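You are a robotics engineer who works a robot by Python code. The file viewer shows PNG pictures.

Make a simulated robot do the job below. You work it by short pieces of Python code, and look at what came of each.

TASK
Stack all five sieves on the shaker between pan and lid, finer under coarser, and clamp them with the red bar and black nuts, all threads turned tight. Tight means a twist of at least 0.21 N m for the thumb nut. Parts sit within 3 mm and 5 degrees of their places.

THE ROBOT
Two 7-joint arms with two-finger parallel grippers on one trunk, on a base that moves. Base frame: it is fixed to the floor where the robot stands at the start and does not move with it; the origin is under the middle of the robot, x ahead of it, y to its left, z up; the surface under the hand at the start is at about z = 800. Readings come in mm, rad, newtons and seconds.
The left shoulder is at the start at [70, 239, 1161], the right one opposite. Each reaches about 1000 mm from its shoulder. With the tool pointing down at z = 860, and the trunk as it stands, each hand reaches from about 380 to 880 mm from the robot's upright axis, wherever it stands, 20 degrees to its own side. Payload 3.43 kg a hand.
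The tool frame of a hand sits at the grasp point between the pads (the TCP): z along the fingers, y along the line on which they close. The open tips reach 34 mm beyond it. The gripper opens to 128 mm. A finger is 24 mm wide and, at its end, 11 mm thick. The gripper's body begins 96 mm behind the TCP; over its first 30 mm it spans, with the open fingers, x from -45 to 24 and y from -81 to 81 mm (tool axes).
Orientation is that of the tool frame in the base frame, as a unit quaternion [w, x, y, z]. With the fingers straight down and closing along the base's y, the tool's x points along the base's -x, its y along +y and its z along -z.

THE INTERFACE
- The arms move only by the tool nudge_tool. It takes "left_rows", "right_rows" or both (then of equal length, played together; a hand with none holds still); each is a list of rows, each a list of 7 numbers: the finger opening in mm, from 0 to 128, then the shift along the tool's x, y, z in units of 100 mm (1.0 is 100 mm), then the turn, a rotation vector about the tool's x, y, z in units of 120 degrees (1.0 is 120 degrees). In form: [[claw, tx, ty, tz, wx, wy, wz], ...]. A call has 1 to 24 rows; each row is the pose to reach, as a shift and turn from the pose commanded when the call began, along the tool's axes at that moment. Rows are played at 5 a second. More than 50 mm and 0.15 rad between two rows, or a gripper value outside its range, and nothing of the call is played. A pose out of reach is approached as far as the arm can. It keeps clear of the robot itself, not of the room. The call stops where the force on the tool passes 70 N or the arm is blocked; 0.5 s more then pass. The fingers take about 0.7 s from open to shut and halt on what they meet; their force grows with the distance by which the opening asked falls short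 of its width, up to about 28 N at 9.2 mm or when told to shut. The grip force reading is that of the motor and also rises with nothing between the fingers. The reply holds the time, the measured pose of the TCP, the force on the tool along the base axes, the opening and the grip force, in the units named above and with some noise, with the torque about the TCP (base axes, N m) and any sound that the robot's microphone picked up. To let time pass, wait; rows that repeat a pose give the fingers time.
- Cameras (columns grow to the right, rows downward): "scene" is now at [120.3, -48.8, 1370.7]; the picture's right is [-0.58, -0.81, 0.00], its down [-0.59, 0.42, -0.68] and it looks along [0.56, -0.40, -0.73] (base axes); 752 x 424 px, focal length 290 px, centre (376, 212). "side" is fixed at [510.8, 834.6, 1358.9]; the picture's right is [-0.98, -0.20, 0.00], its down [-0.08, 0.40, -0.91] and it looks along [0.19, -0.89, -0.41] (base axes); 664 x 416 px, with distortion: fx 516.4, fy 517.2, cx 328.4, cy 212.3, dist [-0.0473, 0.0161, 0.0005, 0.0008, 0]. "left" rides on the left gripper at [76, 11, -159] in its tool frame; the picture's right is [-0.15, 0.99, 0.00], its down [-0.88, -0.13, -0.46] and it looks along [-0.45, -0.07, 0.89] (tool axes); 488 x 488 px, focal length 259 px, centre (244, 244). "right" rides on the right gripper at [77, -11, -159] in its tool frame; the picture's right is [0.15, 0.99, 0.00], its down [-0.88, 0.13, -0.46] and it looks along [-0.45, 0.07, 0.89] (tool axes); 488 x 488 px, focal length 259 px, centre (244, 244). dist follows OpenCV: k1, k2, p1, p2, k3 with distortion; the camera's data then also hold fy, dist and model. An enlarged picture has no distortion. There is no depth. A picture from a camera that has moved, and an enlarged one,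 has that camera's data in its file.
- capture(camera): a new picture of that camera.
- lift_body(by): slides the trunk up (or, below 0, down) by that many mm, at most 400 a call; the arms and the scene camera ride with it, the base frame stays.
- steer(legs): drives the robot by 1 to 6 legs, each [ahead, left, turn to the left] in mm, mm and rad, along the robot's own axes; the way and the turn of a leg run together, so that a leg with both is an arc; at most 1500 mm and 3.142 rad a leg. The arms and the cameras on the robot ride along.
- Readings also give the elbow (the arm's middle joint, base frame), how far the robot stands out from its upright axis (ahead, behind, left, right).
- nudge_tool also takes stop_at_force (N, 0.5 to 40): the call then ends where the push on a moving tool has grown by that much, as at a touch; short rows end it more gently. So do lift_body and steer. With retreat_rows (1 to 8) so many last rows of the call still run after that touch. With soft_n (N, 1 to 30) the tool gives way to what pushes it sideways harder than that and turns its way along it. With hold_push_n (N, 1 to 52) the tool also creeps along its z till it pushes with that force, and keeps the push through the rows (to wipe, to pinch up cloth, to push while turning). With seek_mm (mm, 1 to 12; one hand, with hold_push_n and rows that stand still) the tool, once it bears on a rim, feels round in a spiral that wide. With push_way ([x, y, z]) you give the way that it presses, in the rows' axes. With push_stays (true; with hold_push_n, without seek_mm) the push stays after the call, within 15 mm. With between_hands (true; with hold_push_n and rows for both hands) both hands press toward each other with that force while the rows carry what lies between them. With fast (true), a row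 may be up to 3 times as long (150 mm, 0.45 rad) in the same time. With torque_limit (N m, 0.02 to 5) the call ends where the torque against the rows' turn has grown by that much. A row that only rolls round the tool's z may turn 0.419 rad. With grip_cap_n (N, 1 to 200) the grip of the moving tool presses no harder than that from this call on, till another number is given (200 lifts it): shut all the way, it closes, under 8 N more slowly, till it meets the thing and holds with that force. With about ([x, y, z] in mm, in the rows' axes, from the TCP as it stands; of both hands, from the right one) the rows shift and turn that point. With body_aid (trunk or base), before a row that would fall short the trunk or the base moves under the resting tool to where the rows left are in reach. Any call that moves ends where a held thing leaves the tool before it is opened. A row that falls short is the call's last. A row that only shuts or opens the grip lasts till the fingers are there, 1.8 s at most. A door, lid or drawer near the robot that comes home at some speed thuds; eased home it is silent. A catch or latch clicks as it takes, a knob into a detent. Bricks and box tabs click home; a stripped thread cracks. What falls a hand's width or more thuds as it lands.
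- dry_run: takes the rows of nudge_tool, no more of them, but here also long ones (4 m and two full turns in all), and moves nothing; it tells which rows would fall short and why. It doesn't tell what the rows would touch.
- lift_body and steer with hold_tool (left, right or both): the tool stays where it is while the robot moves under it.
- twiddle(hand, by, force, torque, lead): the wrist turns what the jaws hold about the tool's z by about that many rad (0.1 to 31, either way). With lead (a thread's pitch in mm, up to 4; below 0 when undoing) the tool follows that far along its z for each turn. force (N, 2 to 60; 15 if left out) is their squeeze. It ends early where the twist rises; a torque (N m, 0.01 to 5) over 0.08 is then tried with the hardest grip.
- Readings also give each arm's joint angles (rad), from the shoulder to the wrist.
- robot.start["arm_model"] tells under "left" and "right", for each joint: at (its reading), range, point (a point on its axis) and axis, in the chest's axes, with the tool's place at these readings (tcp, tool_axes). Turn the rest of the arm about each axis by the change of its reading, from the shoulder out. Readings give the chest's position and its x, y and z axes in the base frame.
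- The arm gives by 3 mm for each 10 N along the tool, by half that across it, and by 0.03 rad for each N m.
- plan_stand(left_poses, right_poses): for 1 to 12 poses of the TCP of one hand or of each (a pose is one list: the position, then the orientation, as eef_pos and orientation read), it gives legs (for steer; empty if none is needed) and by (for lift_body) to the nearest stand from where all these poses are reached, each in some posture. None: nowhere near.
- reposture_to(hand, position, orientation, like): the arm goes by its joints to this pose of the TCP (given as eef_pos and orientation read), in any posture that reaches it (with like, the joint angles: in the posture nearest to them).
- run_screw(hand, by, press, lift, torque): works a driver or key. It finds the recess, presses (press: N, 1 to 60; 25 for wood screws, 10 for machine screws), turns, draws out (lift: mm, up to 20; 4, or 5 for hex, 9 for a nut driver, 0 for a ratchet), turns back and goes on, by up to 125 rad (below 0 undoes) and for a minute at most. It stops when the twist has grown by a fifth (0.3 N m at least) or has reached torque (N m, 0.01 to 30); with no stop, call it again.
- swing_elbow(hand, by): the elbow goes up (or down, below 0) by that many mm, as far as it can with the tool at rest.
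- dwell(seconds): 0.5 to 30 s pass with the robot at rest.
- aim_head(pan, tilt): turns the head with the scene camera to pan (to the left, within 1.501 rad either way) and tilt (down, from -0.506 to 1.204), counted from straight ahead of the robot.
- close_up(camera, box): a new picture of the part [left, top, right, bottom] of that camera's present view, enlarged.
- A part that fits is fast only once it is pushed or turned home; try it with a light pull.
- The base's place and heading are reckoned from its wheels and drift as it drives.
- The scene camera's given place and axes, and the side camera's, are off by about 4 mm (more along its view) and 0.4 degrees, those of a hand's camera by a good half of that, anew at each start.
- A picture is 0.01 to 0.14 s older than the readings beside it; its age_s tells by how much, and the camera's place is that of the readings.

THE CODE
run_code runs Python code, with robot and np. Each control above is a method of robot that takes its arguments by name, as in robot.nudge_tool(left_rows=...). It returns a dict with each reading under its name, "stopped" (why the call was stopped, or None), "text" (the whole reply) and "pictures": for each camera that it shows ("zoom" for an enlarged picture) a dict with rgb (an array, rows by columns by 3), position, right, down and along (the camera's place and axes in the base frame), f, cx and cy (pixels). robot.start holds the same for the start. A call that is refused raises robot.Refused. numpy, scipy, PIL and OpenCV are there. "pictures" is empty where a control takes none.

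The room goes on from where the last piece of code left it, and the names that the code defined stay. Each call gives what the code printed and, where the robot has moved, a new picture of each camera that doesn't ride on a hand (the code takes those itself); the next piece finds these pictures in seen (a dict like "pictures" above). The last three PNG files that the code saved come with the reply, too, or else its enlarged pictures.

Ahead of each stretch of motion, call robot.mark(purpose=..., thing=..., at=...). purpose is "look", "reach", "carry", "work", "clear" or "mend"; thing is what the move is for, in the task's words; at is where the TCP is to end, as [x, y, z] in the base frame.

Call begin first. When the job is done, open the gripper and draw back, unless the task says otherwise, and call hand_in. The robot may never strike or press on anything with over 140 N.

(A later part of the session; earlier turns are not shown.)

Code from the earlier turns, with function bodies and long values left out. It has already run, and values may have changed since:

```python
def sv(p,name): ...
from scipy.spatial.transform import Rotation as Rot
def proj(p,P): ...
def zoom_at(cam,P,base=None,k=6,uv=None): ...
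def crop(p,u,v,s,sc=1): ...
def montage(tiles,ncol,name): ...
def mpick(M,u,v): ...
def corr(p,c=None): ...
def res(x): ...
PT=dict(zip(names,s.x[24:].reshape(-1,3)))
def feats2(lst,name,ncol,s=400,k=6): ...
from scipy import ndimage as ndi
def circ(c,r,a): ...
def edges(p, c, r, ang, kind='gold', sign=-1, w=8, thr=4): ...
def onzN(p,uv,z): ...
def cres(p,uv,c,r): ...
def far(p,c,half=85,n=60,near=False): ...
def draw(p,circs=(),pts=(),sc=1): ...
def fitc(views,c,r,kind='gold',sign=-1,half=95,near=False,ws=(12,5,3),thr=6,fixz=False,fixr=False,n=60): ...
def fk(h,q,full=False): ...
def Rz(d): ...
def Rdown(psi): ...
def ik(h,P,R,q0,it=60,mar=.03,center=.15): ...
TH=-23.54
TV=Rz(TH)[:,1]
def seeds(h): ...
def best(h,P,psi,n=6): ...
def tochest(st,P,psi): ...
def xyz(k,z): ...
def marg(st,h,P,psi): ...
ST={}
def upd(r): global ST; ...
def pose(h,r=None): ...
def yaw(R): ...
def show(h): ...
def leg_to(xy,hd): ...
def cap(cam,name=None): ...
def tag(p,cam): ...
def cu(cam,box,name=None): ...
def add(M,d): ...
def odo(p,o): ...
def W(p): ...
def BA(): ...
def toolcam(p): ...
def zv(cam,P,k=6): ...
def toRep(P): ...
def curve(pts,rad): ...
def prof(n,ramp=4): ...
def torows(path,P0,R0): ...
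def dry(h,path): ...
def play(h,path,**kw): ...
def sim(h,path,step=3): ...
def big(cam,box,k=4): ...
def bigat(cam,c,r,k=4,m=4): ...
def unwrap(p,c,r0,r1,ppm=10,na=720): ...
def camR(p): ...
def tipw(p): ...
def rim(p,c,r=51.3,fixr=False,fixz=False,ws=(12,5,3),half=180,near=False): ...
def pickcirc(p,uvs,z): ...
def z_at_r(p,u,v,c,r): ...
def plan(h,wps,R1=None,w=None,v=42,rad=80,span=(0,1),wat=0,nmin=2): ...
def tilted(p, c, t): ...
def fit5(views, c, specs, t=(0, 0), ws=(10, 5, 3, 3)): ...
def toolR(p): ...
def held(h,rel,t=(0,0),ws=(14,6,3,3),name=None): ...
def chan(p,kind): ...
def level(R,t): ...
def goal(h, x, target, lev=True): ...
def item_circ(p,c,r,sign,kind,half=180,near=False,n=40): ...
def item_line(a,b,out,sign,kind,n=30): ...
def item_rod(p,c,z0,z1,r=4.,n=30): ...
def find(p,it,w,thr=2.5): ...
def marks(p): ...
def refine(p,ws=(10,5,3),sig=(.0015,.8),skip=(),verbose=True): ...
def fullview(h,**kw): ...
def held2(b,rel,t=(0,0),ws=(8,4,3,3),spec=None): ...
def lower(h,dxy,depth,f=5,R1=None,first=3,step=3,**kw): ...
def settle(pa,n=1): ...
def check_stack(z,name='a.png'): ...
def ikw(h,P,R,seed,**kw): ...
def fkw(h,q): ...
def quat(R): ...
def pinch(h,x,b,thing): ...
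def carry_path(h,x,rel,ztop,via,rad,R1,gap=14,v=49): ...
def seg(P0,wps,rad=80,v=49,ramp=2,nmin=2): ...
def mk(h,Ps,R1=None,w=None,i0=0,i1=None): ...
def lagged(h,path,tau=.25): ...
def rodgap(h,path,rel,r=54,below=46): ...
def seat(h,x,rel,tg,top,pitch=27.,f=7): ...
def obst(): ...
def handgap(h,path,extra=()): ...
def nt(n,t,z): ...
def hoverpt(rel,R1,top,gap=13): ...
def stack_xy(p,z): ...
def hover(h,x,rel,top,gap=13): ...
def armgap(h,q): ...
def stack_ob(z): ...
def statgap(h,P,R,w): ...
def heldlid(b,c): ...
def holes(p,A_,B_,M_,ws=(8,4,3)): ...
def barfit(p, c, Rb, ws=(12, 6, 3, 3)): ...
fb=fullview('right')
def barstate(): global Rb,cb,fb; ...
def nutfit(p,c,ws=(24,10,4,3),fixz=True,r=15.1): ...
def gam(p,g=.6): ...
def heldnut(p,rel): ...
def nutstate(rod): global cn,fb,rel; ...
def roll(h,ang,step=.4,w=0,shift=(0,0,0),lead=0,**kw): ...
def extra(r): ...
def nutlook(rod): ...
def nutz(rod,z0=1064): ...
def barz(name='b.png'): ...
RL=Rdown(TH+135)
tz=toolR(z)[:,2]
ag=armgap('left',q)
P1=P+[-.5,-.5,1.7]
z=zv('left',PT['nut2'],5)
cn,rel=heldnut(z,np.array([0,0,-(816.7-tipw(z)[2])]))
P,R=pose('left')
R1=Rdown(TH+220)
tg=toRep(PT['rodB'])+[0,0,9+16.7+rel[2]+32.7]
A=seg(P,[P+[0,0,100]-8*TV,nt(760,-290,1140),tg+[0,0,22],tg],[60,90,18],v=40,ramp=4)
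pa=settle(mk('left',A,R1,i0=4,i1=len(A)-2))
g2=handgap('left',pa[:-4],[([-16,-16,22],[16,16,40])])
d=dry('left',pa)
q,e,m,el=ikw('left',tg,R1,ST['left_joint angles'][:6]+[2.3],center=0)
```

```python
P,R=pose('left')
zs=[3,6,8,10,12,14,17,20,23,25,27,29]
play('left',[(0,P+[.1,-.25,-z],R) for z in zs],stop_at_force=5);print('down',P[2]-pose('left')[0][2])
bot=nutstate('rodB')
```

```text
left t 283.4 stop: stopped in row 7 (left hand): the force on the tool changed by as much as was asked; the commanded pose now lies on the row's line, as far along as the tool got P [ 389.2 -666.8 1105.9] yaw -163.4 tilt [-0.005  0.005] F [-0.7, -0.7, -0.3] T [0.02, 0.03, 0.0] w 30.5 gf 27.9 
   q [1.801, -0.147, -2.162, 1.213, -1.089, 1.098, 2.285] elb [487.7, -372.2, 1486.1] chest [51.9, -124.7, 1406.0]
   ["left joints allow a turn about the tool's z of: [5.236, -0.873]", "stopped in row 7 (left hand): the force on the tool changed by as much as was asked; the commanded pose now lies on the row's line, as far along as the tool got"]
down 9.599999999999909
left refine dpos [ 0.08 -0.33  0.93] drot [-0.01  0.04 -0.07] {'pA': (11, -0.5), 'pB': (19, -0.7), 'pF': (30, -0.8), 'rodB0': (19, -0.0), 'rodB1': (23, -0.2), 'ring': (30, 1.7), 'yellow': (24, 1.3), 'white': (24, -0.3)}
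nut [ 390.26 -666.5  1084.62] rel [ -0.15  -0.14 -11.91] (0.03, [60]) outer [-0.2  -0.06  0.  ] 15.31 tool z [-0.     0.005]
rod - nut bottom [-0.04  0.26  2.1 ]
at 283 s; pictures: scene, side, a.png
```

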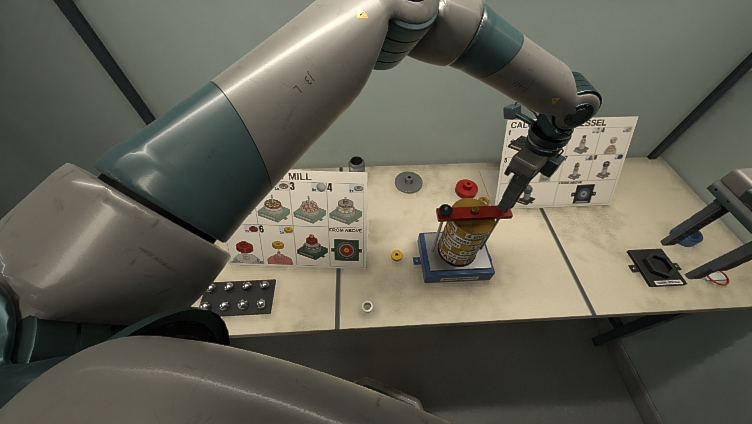

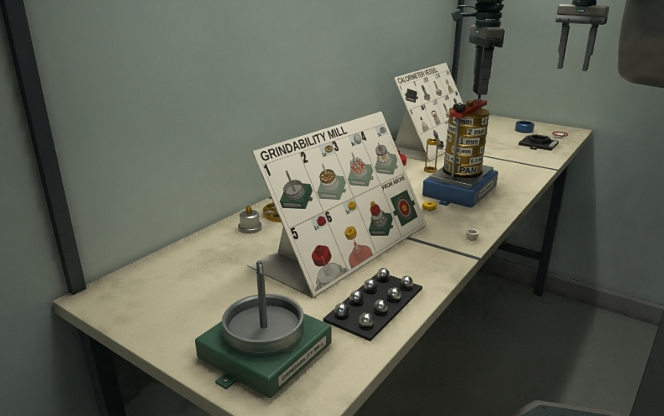

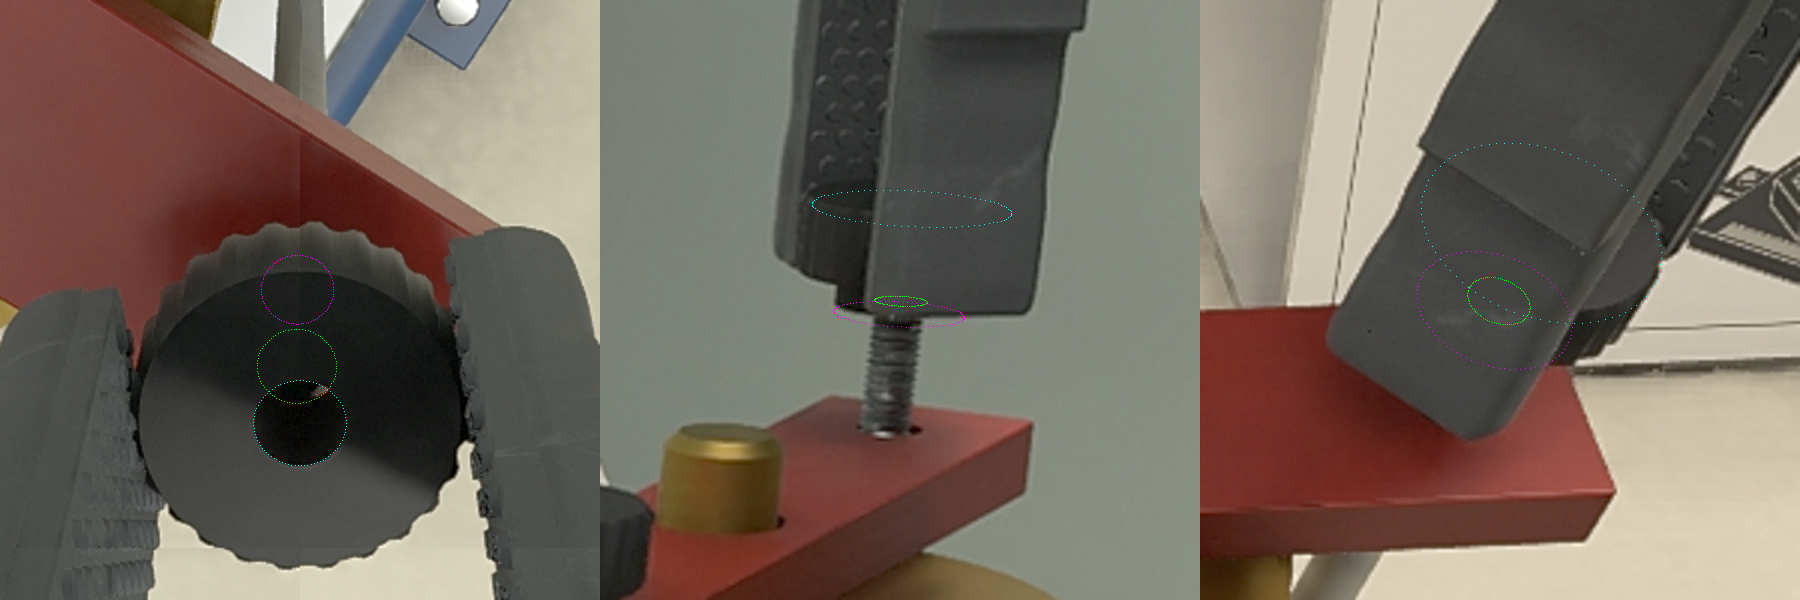

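```python
rel[2]=-13.4;cn,rel=heldnut(fb,rel);bot=cn+toolR(fb)[:,2]*16.7;print(PT['rodB']-bot)
z=zv('left',cn,6);c2_,_=heldnut(z,rel);u,v=proj(z,c2_)[0];zc=crop(z,u,v-15,110,7)
montage([gam(zc,.4),draw(gam(zc,.4),[(c2_,4.37),(c2_+toolR(z)[:,2]*16.7,4.37),(c2_+toolR(z)[:,2]*17,4.0)])],2,'a.png')
print(fitc([z],c2_,15.15,'log',0,half=80,near=True,thr=.8,ws=(4,3,3),fixr=True)[0]-np.r_[c2_,0])
```

```text
nut [ 390.9  -666.42 1086.11] rel [  0.48  -0.04 -13.4 ] (0.19, [60]) outer [-0.2  -0.05  0.  ] 15.18 tool z [-0.     0.005]
[-0.679  0.182  0.813]
nut [ 390.83 -665.96 1085.17] rel [  0.48  -0.06 -13.4 ] (0.01, [60]) outer [-0.11 -0.04  0.  ] 15.13 tool z [0.    0.005]
[-0.22  -0.053 -0.273 15.15 ]
at 283 s; pictures: a.png
```

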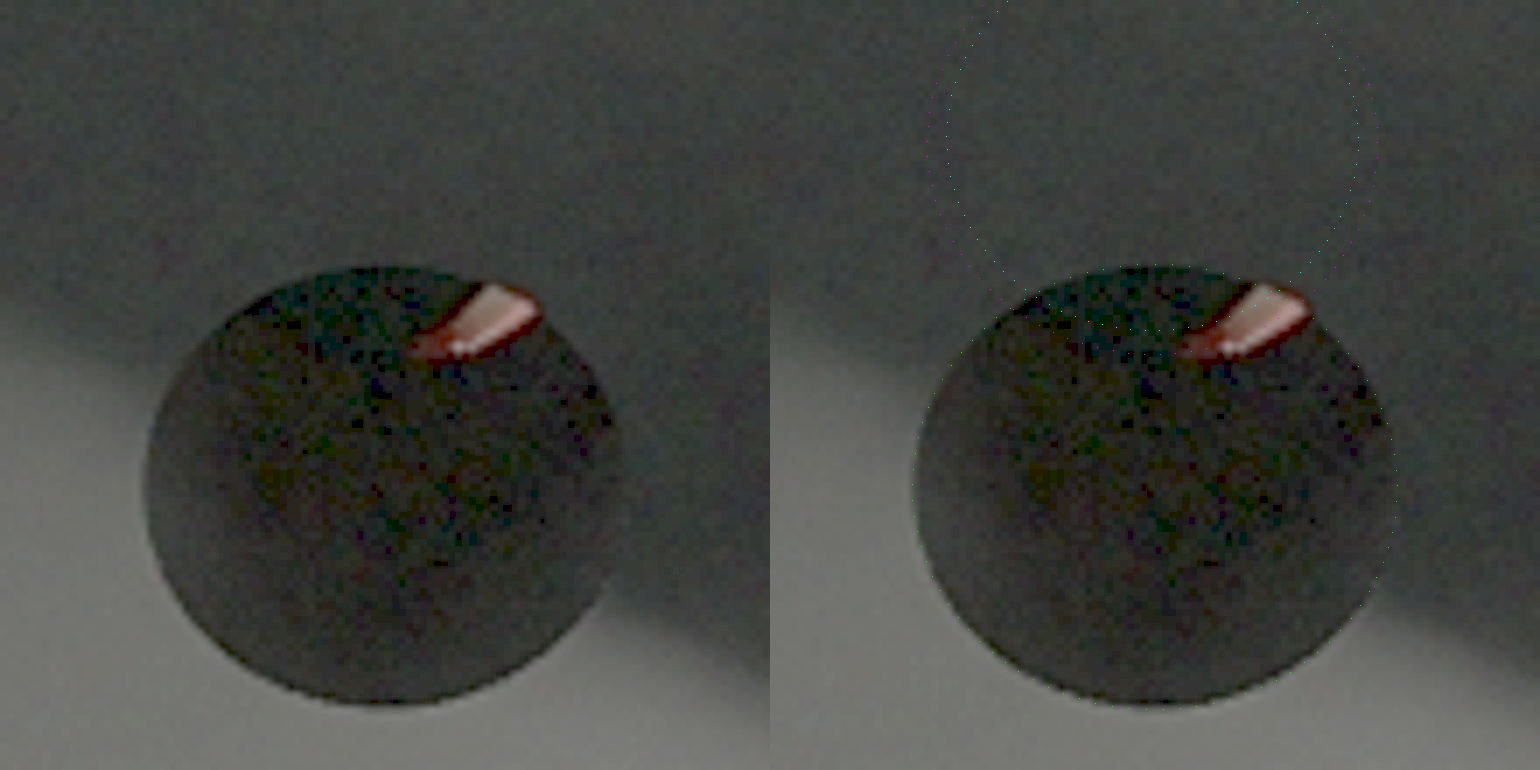

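```python
P,R=pose('left')
zs=[-.3,0,1,2,3.5,5,7,9,11,13,15,17,19]
play('left',[(0,P+[-.7,.55,-z],R) for z in zs],stop_at_force=5);print('down',P[2]-pose('left')[0][2])
bot=nutstate('rodB')
```

```text
left t 286.8 stop: stopped in row 13 (left hand): the force on the tool changed by as much as was asked; the commanded pose now lies on the row's line, as far along as the tool got P [ 388.2 -667.3 1089.5] yaw -163.4 tilt [-0.002  0.002] F [-1.9, -0.8, 0.6] T [-0.06, 0.05, 0.02] w 30.5 gf 28.0 
   q [1.78, -0.152, -2.176, 1.21, -1.107, 1.075, 2.293] elb [487.6, -374.1, 1474.8] chest [51.8, -124.7, 1406.1]
   ["left joints allow a turn about the tool's z of: [5.236, -0.873]", "stopped in row 13 (left hand): the force on the tool changed by as much as was asked; the commanded pose now lies on the row's line, as far along as the tool got"]
down 16.40000000000009
left refine dpos [ 0.94 -0.1   0.41] drot [ 0.06  0.03 -0.08] {'pA': (9, -0.3), 'pB': (19, -0.2), 'pF': (30, -0.8), 'rodB0': (21, -0.0), 'rodB1': (25, -0.0), 'ring': (30, 1.7), 'yellow': (22, 1.0), 'white': (15, -0.6)}
nut [ 389.78 -665.8  1070.76] rel [  0.42  -0.08 -13.4 ] (0.32, [60]) outer [-0.06 -0.06  0.  ] 15.14 tool z [0.002 0.   ]
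rod - nut bottom [ 0.4  -0.36 15.96]
at 287 s; pictures: scene, side, a.png
```

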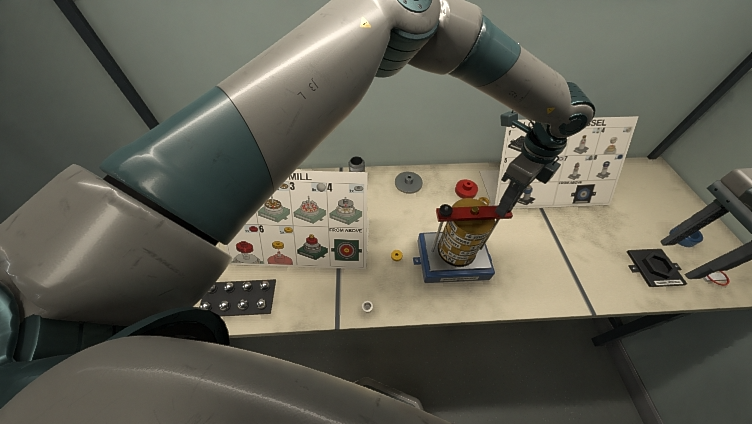

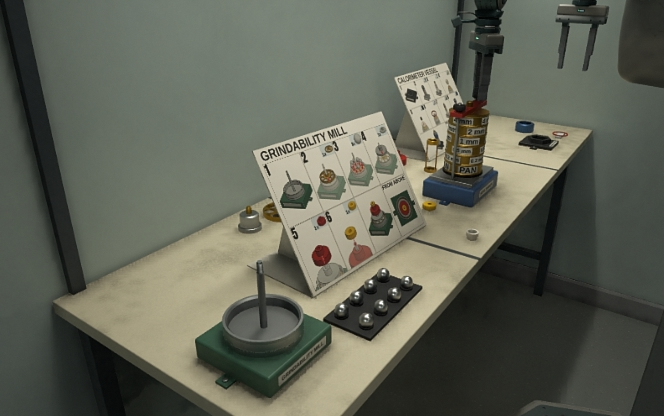

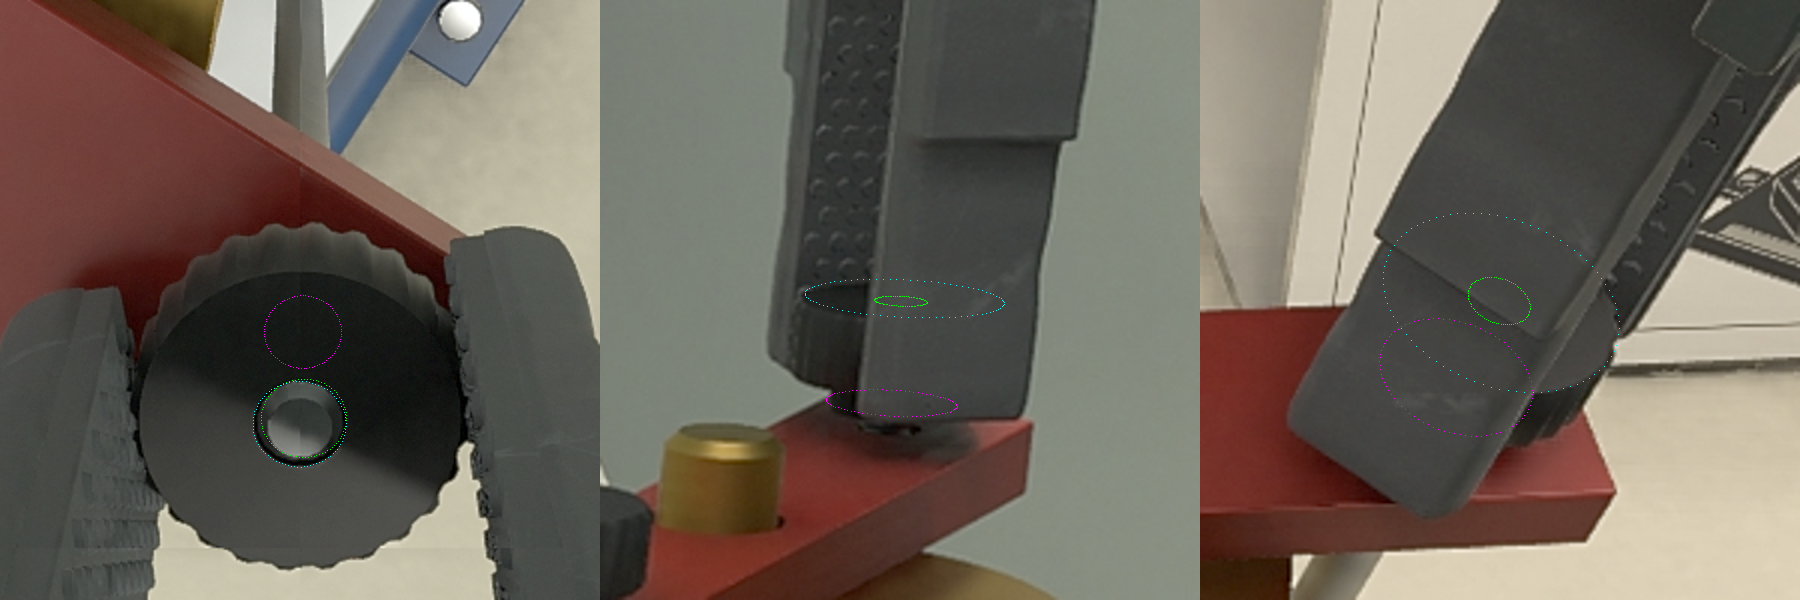

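```python
robot.mark(purpose='work',thing='second black nut',at=(pose('left')[0]-[0,0,4]).tolist())
roll('left',5.0,hold_push_n=4,torque_limit=.2)
zz,dd=nutz('rodB',1068.7)
def stroke(rod,zn,ang=5.3,back=None,step=.41,cap_=12,tl=.15,dz=None):
    zz,dd=nutz(rod,zn);F=np.array(ST['left_contact_force'])
    over=zz-(1070.2-dd[2]);dz=float(np.clip(over-10.5,-1.5,3)) if dz is None else dz
    P,R=pose('left');back=ang if back is None else back;n=int(np.ceil(back/.415));s=R.T@np.r_[np.clip(F[:2]*.12,-.8,.8),dz]/100
    rows=[[42,0,0,0,0,0,0]]+[[42,*map(float,s),0,0,float(-a/np.radians(120))] for a in np.linspace(0,back,n+1)[1:]];rows+=[[0]+rows[-1][1:]]
    r=upd(robot.nudge_tool(left_rows=rows,grip_cap_n=cap_));show('left')
    assert not r['stopped'] and 29<ST['left_grip_width']<34,r['text']
    return roll('left',ang,step=step,lead=1.3,torque_limit=tl)
assert not ST['stopped']
r=stroke('rodB',1068.7)
nutz('rodB',1067.5);nutlook('rodB')
```

```text
left t 290.9 stop: None P [ 390.2 -667.1 1088.4] yaw -90.0 tilt [-0.003 -0.003] F [-1.9, -1.1, 1.6] T [-0.02, 0.03, 0.03] w 30.5 gf 28.6 
   q [1.573, -0.059, -1.812, 1.208, -1.484, 1.342, -2.63] elb [521.5, -356.4, 1401.1] chest [51.6, -124.4, 1406.1]
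["left joints allow a turn about the tool's z of: [0.349, -5.76]"] dz -1.1
nut top z 1068.34 (0.22, [60]) (0.01, [60]) rod - tip [-0.12  0.   14.3 ]
nut top z 1068.34 (0.23, [60]) (0.01, [60]) rod - tip [-0.12  0.01 14.3 ]
left t 295.3 stop: None P [ 390.4 -667.3 1089.6] yaw -146.0 tilt [0.001 0.003] F [-1.6, 3.0, 1.0] T [0.12, 0.0, -0.02] w 31.4 gf 10.0 
   q [1.73, -0.122, -2.086, 1.204, -1.206, 1.145, 2.621] elb [498.4, -367.0, 1458.4] chest [52.6, -124.1, 1405.8]
left t 298.5 stop: None P [ 388.2 -666.3 1089.2] yaw -90.1 tilt [0. 0.] F [-1.9, 0.7, -0.4] T [-0.06, -0.08, 0.05] w 31.1 gf 10.0 
   q [1.566, -0.056, -1.798, 1.211, -1.497, 1.354, -2.628] elb [521.1, -358.0, 1397.1] chest [52.2, -124.5, 1406.2]
["left joints allow a turn about the tool's z of: [0.349, -5.76]"] dz -0.4
nut top z 1067.38 (0.13, [60]) (0.01, [60]) rod - tip [-0.12 -0.87 15.07]
at 299 s; pictures: scene, side, a.png
```

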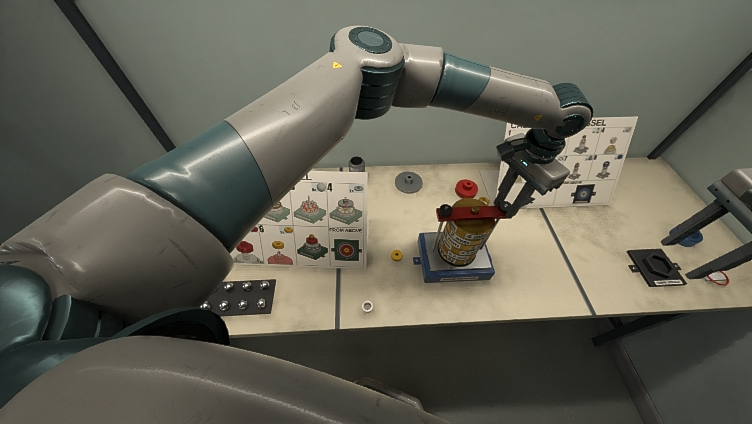

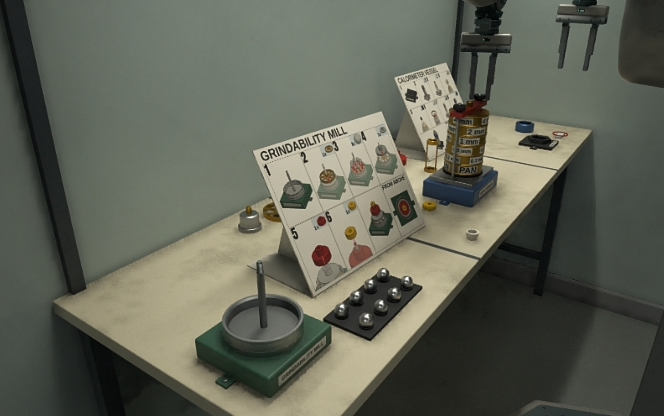

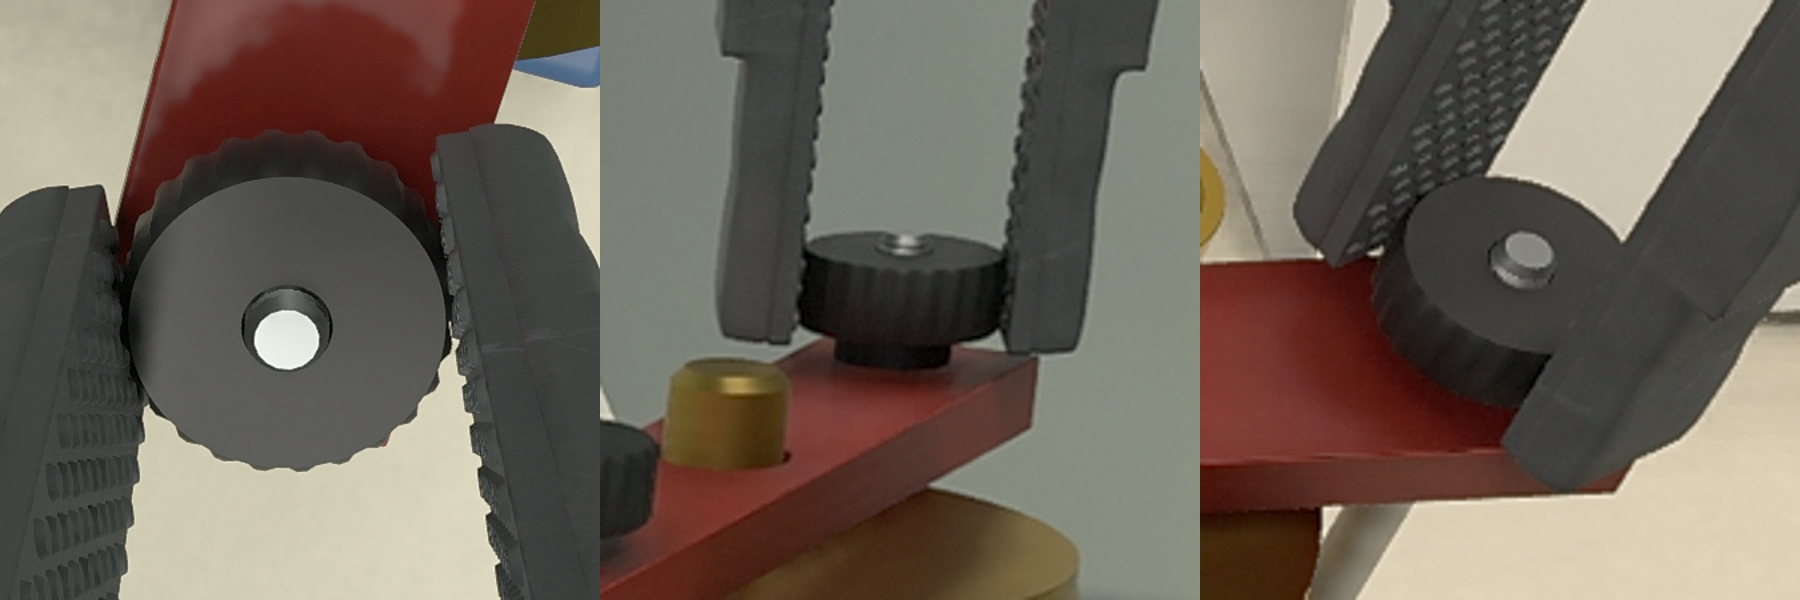

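```python
r=stroke('rodB',1067.4)
if not r['stopped']: r=stroke('rodB',1066.3)
nutz('rodB',1065.3);nutlook('rodB');barz()
```

```text
nut top z 1067.36 (0.13, [60]) (0.0, [60]) rod - tip [-0.11 -0.87 15.07]
left t 303.0 stop: None P [ 388.6 -666.4 1090.4] yaw -146.2 tilt [0.001 0.003] F [1.0, 2.0, 1.7] T [0.14, -0.03, 0.0] w 31.1 gf 10.3 
   q [1.723, -0.12, -2.077, 1.206, -1.22, 1.148, 2.628] elb [497.4, -369.0, 1456.6] chest [51.8, -123.9, 1407.0]
left t 306.1 stop: None P [ 388.9 -666.  1089. ] yaw -90.0 tilt [-0.001  0.001] F [-1.1, -1.3, 3.6] T [-0.05, -0.02, 0.02] w 31.1 gf 9.3 
   q [1.567, -0.056, -1.796, 1.211, -1.496, 1.354, -2.625] elb [520.6, -355.2, 1396.9] chest [52.1, -123.4, 1405.8]
["left joints allow a turn about the tool's z of: [0.349, -5.76]"] dz -1.4
nut top z 1066.11 (0.24, [60]) (0.04, [60]) rod - tip [-0.14 -0.98 13.61]
left t 310.5 stop: None P [ 388.2 -667.6 1087. ] yaw -146.2 tilt [0.003 0.005] F [-1.9, 0.0, 0.6] T [-0.06, -0.01, -0.02] w 30.4 gf 10.7 
   q [1.717, -0.12, -2.073, 1.201, -1.223, 1.152, 2.627] elb [498.8, -368.9, 1453.6] chest [51.9, -124.1, 1404.7]
left t 313.7 stop: None P [ 389.6 -667.7 1084.9] yaw -89.7 tilt [0.003 0.003] F [0.8, -1.3, -0.8] T [-0.09, 0.11, 0.06] w 30.4 gf 10.2 
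   q [1.574, -0.063, -1.808, 1.206, -1.487, 1.349, -2.623] elb [518.8, -358.1, 1397.7] chest [50.6, -124.9, 1402.9]
["left joints allow a turn about the tool's z of: [0.349, -5.76]"] dz -2.1
nut top z 1065.06 (0.24, [60]) (0.01, [60]) rod - tip [-0.16  0.15 16.18]
at 314 s; pictures: scene, side, a.png, b.png
```

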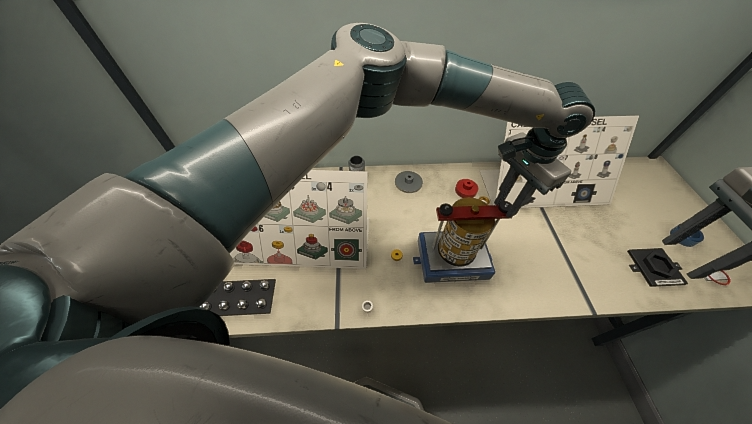

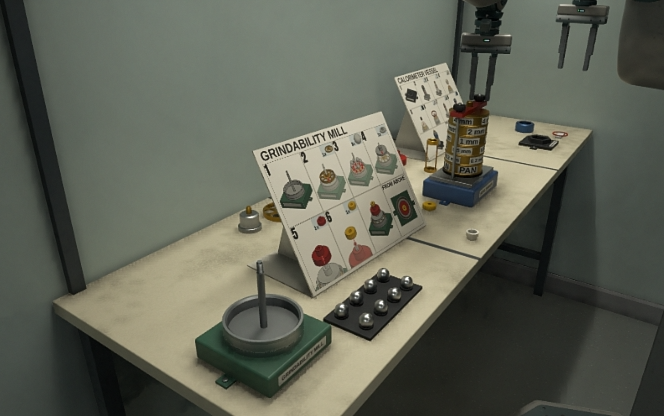

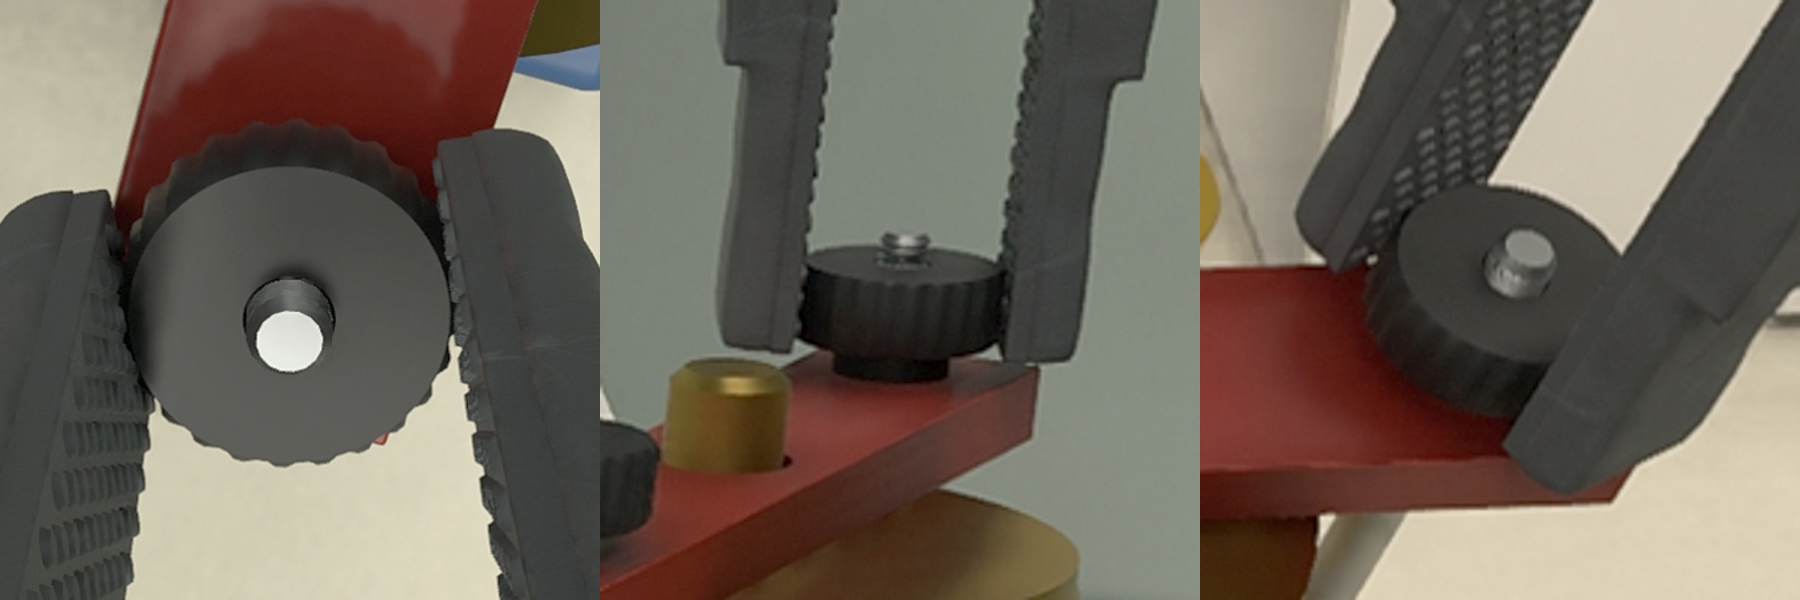

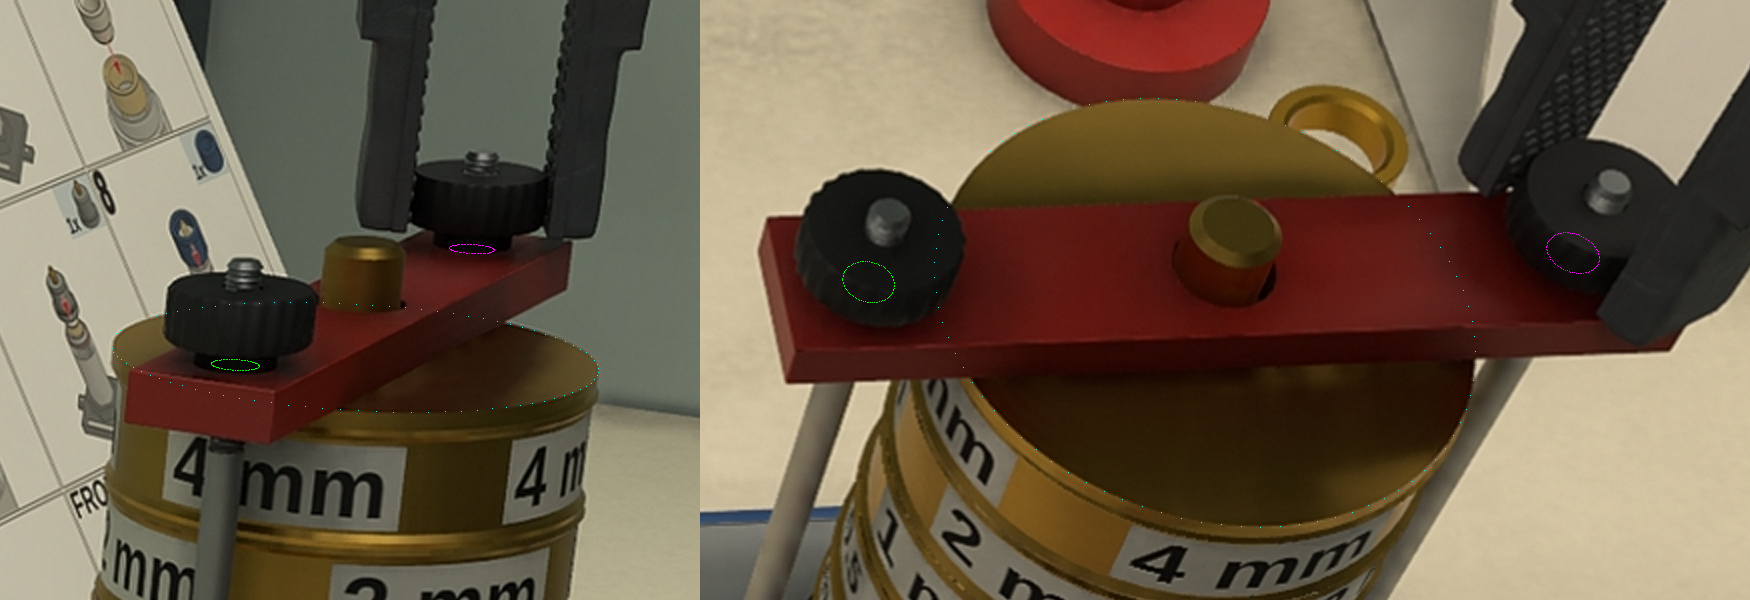

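```python
r=stroke('rodB',1065.1,step=.225,tl=.18)
nutz('rodB',1064.2);nutlook('rodB');barz()
```

```text
nut top z 1065.01 (0.21, [60]) (0.01, [60]) rod - tip [-0.16  0.15 16.18]
left t 318.2 stop: None P [ 390.  -666.6 1088.1] yaw -146.2 tilt [0.005 0.004] F [1.4, 1.6, 0.2] T [0.08, 0.08, -0.03] w 30.4 gf 10.4 
   q [1.721, -0.12, -2.073, 1.206, -1.225, 1.155, 2.63] elb [500.8, -368.8, 1453.0] chest [53.5, -123.6, 1405.4]
left t 326.1 stop: stopped in row 22 (left hand): the torque grew by the amount asked; the commanded pose is now the measured one P [ 389.5 -667.4 1086.7] yaw -55.8 tilt [0.002 0.004] F [-0.2, -0.8, 0.8] T [0.03, 0.01, -0.14] w 30.4 gf 10.0 
   q [1.574, -0.066, -1.827, 1.201, -1.475, 1.333, -2.037] elb [520.9, -359.3, 1403.2] chest [52.1, -124.3, 1407.9]
["left joints allow a turn about the tool's z of: [0.873, -5.061]", 'stopped in row 22 (left hand): the torque grew by the amount asked; the commanded pose is now the measured one'] dz -1.4
nut top z 1064.20 (0.02, [60]) (0.3, [60]) rod - tip [-0.1  -0.08 16.09]
at 326 s; pictures: scene, side, a.png, b.png
```

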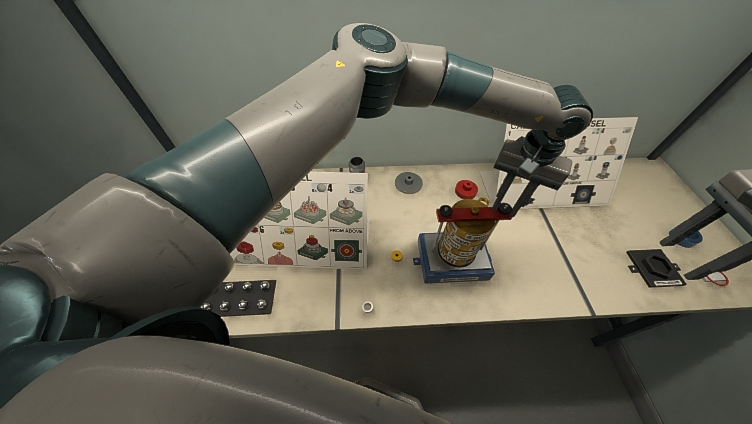

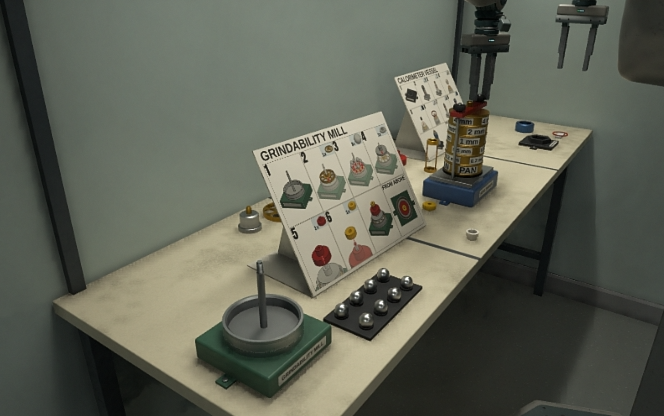

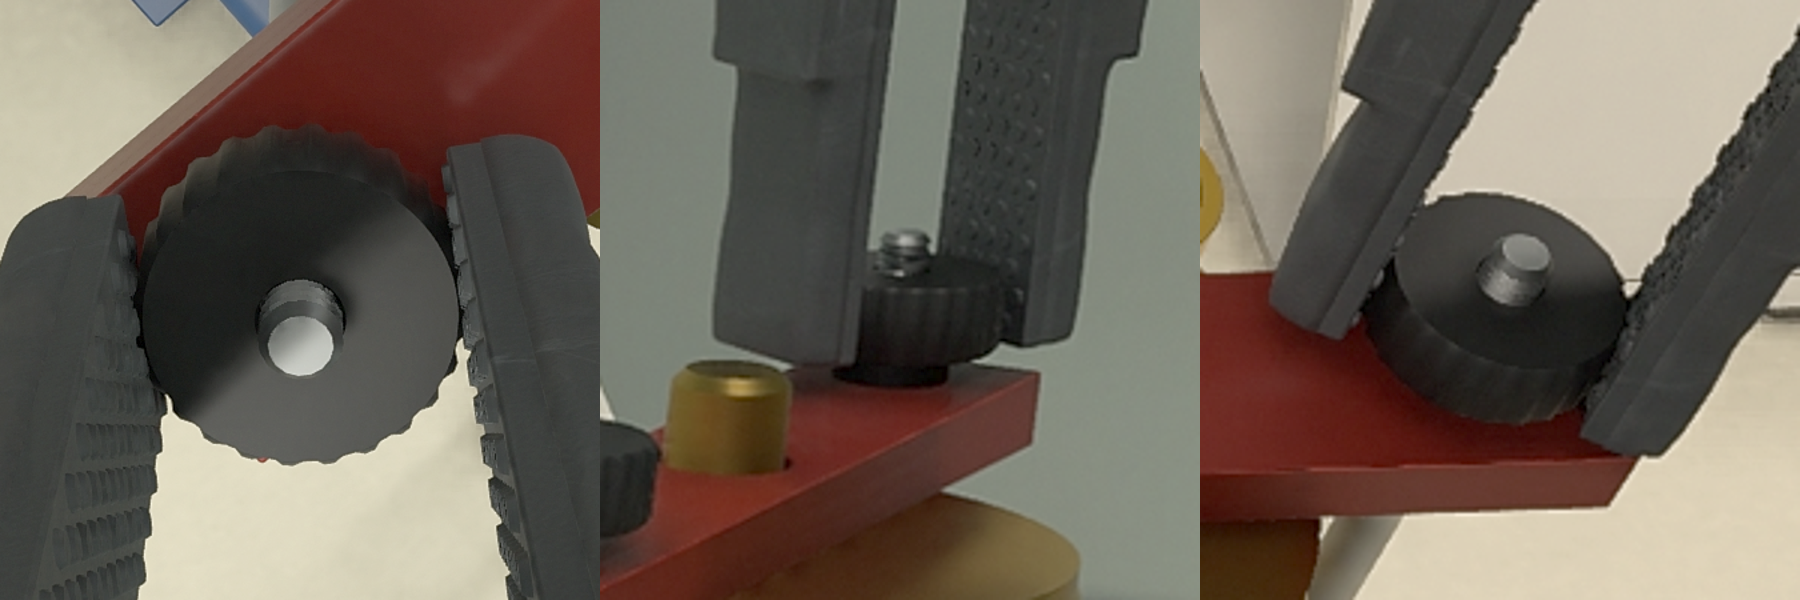

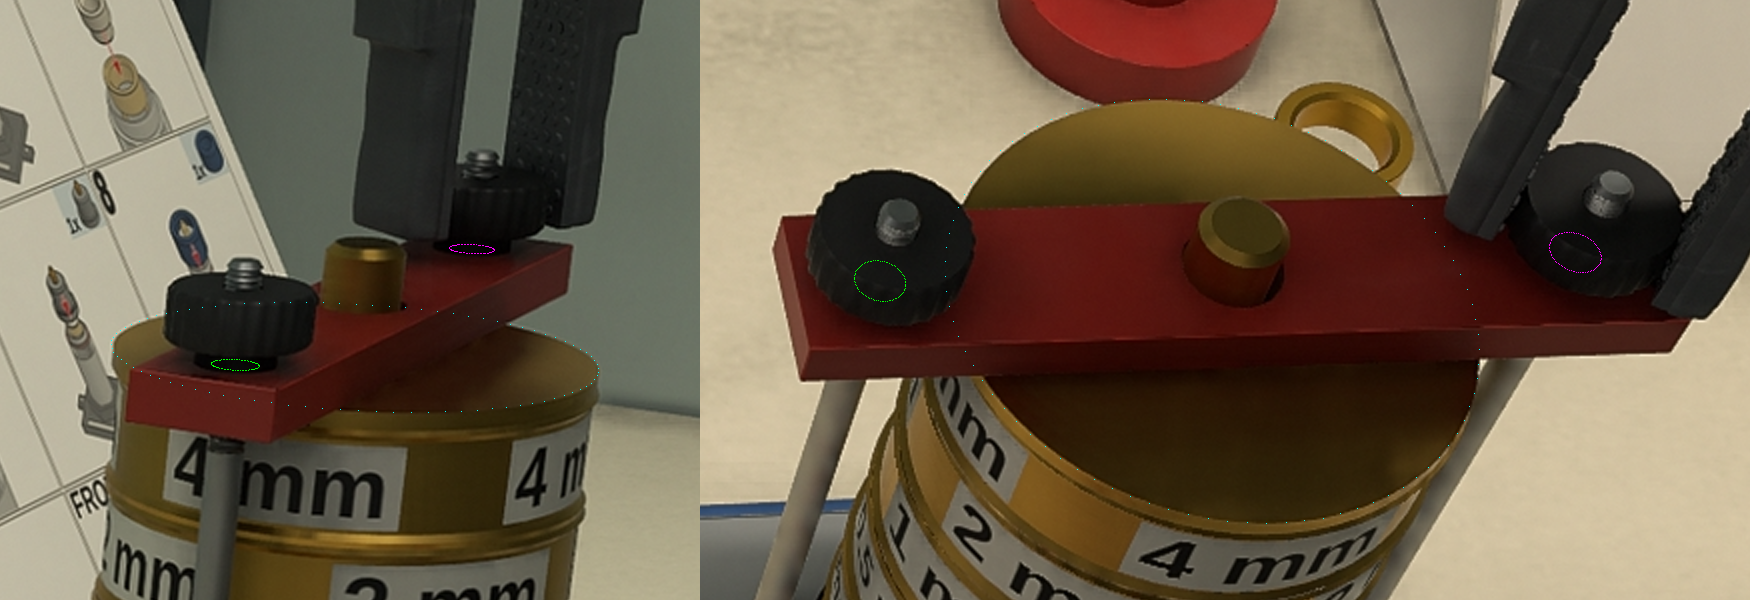

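```python
def knurl(rod,zn=1064.2):
    # phase of the knurl in the tool frame, from the near silhouette
    z=zv('left',PT[rod]-[0,0,5],6)
    a=fitc([z],PT[rod],3.03,'lum',-1,half=180,thr=2,ws=(14,6,3),fixz=True,fixr=True);c=np.r_[a[0][:2],zn-11.3]
    a0=np.radians(yaw(toolR(z)))+np.pi;an=np.radians(np.linspace(-45,45,180,endpoint=False));G=chan(z,'log')+chan(z,'red')*.3
    pr=np.mean([ndi.map_coordinates(G,(proj(z,circ(c,r_,a0+an))-.5).T[::-1],order=1) for r_ in(15.2,15.4,15.6,15.8)],0);pr=pr-ndi.gaussian_filter1d(pr,15)
    f_=np.sum(pr*np.exp(-24j*an));return round(float(np.degrees(np.angle(f_))/24),2),round(float(abs(f_)),0)
def tstep(a,n=1,**kw):
    rows=[[0,0,0,0,0,0,float(a*(i+1)/n/np.radians(120))] for i in range(n)]
    r=upd(robot.nudge_tool(left_rows=rows,**kw));P,R=pose('left')
    print('t',ST['clock'],'yaw %.2f'%yaw(R),'T',ST['left_wrist_torque'],'F',ST['left_contact_force'],'gf',ST['left_finger_force'],'q7',ST['left_joint angles'][6],[e for e in extra(r) if 'allow' not in e]);return ST['left_wrist_torque'][2]
print(knurl('rodB'))
T_=tstep(.03,grip_cap_n=200);print(knurl('rodB'))
for i in range(4):
    if T_>.3: break
    T_=tstep(.04);print(knurl('rodB'))
nutlook('rodB')
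```

```text
(5.52, 472.0)
t 326.8 yaw -56.97 T [-0.12, 0.15, 0.17] F [0.4, -0.9, 0.9] gf 26.4 q7 -2.053 []
(5.54, 415.0)
t 327.3 yaw -59.08 T [0.02, 0.19, 0.17] F [1.4, -1.3, 0.2] gf 26.6 q7 -2.093 []
(5.55, 470.0)
t 327.9 yaw -61.44 T [-0.17, 0.31, 0.16] F [-0.1, -1.1, 1.0] gf 26.8 q7 -2.133 []
(6.07, 435.0)
t 328.5 yaw -63.85 T [-0.15, 0.25, 0.15] F [-0.2, -1.9, 1.2] gf 26.3 q7 -2.175 []
(5.4, 501.0)
t 329.1 yaw -66.01 T [-0.19, 0.14, 0.14] F [-0.2, -1.4, 2.1] gf 27.2 q7 -2.215 []
(5.77, 437.0)
at 329 s; pictures: scene, side, a.png
```

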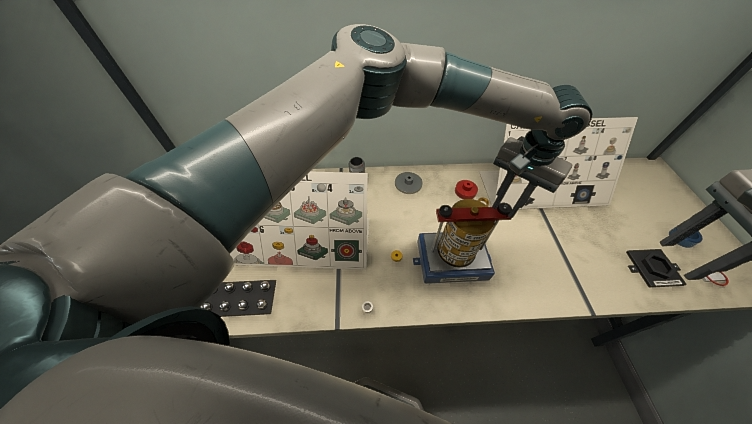

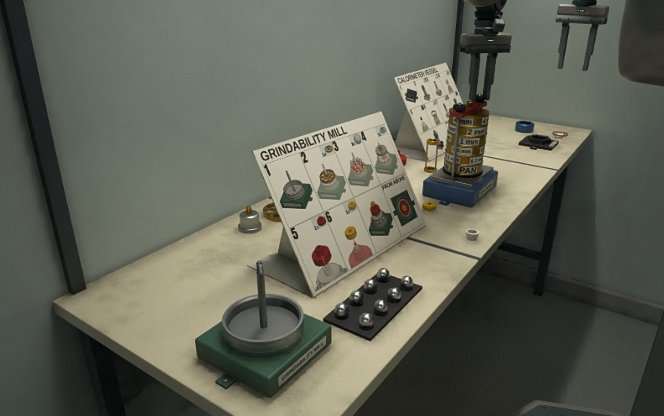

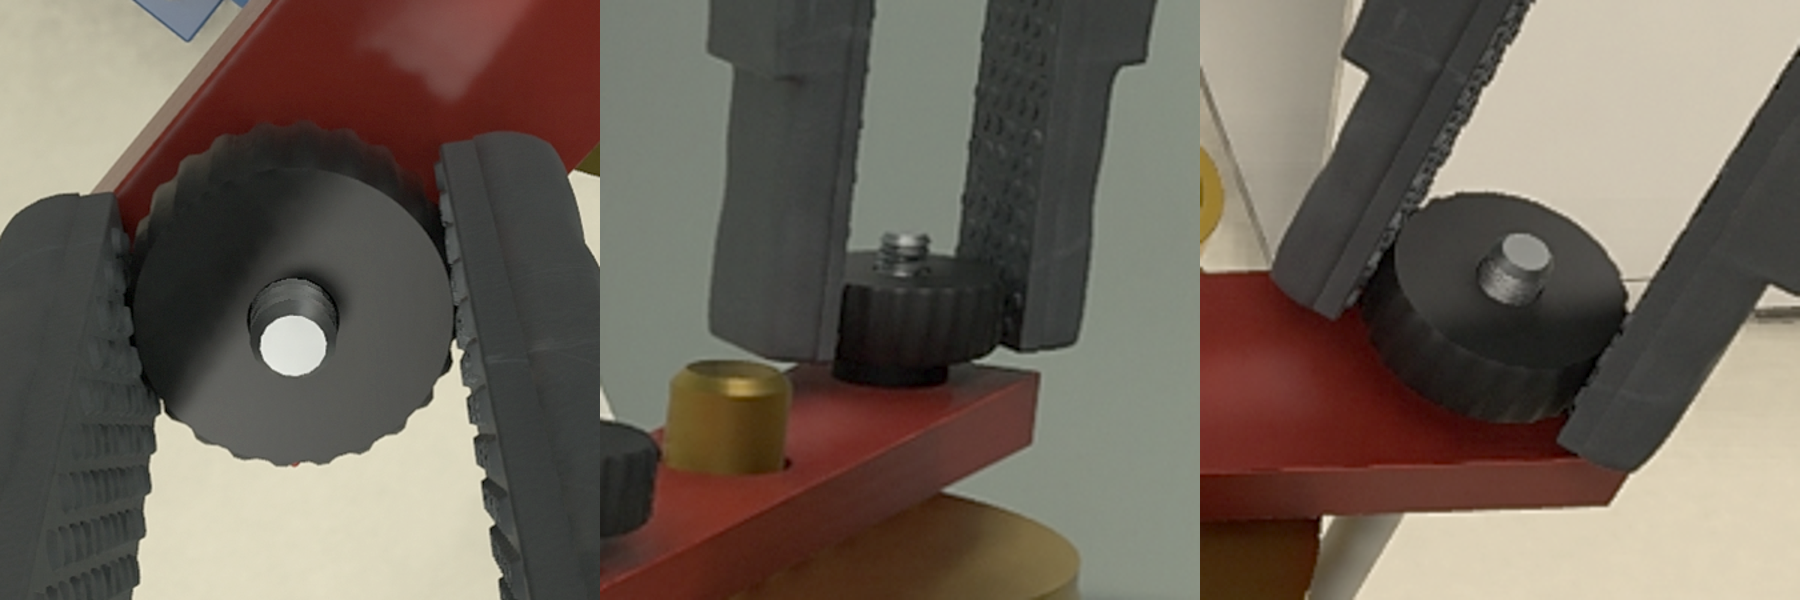

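```python
for i in range(2):
    T_=tstep(.3,3,torque_limit=.25);print(knurl('rodB'))
    if T_>.3 or ST['stopped']: break
barz()
```

```text
t 330.2 yaw -83.19 T [-0.01, 0.03, 0.2] F [0.0, -1.8, -0.7] gf 26.2 q7 -2.512 []
(5.65, 582.0)
t 331.7 yaw -100.46 T [-0.07, 0.17, 0.27] F [-0.6, -1.4, -0.8] gf 27.1 q7 -2.812 []
(5.42, 550.0)
at 332 s; pictures: scene, side, b.png
```

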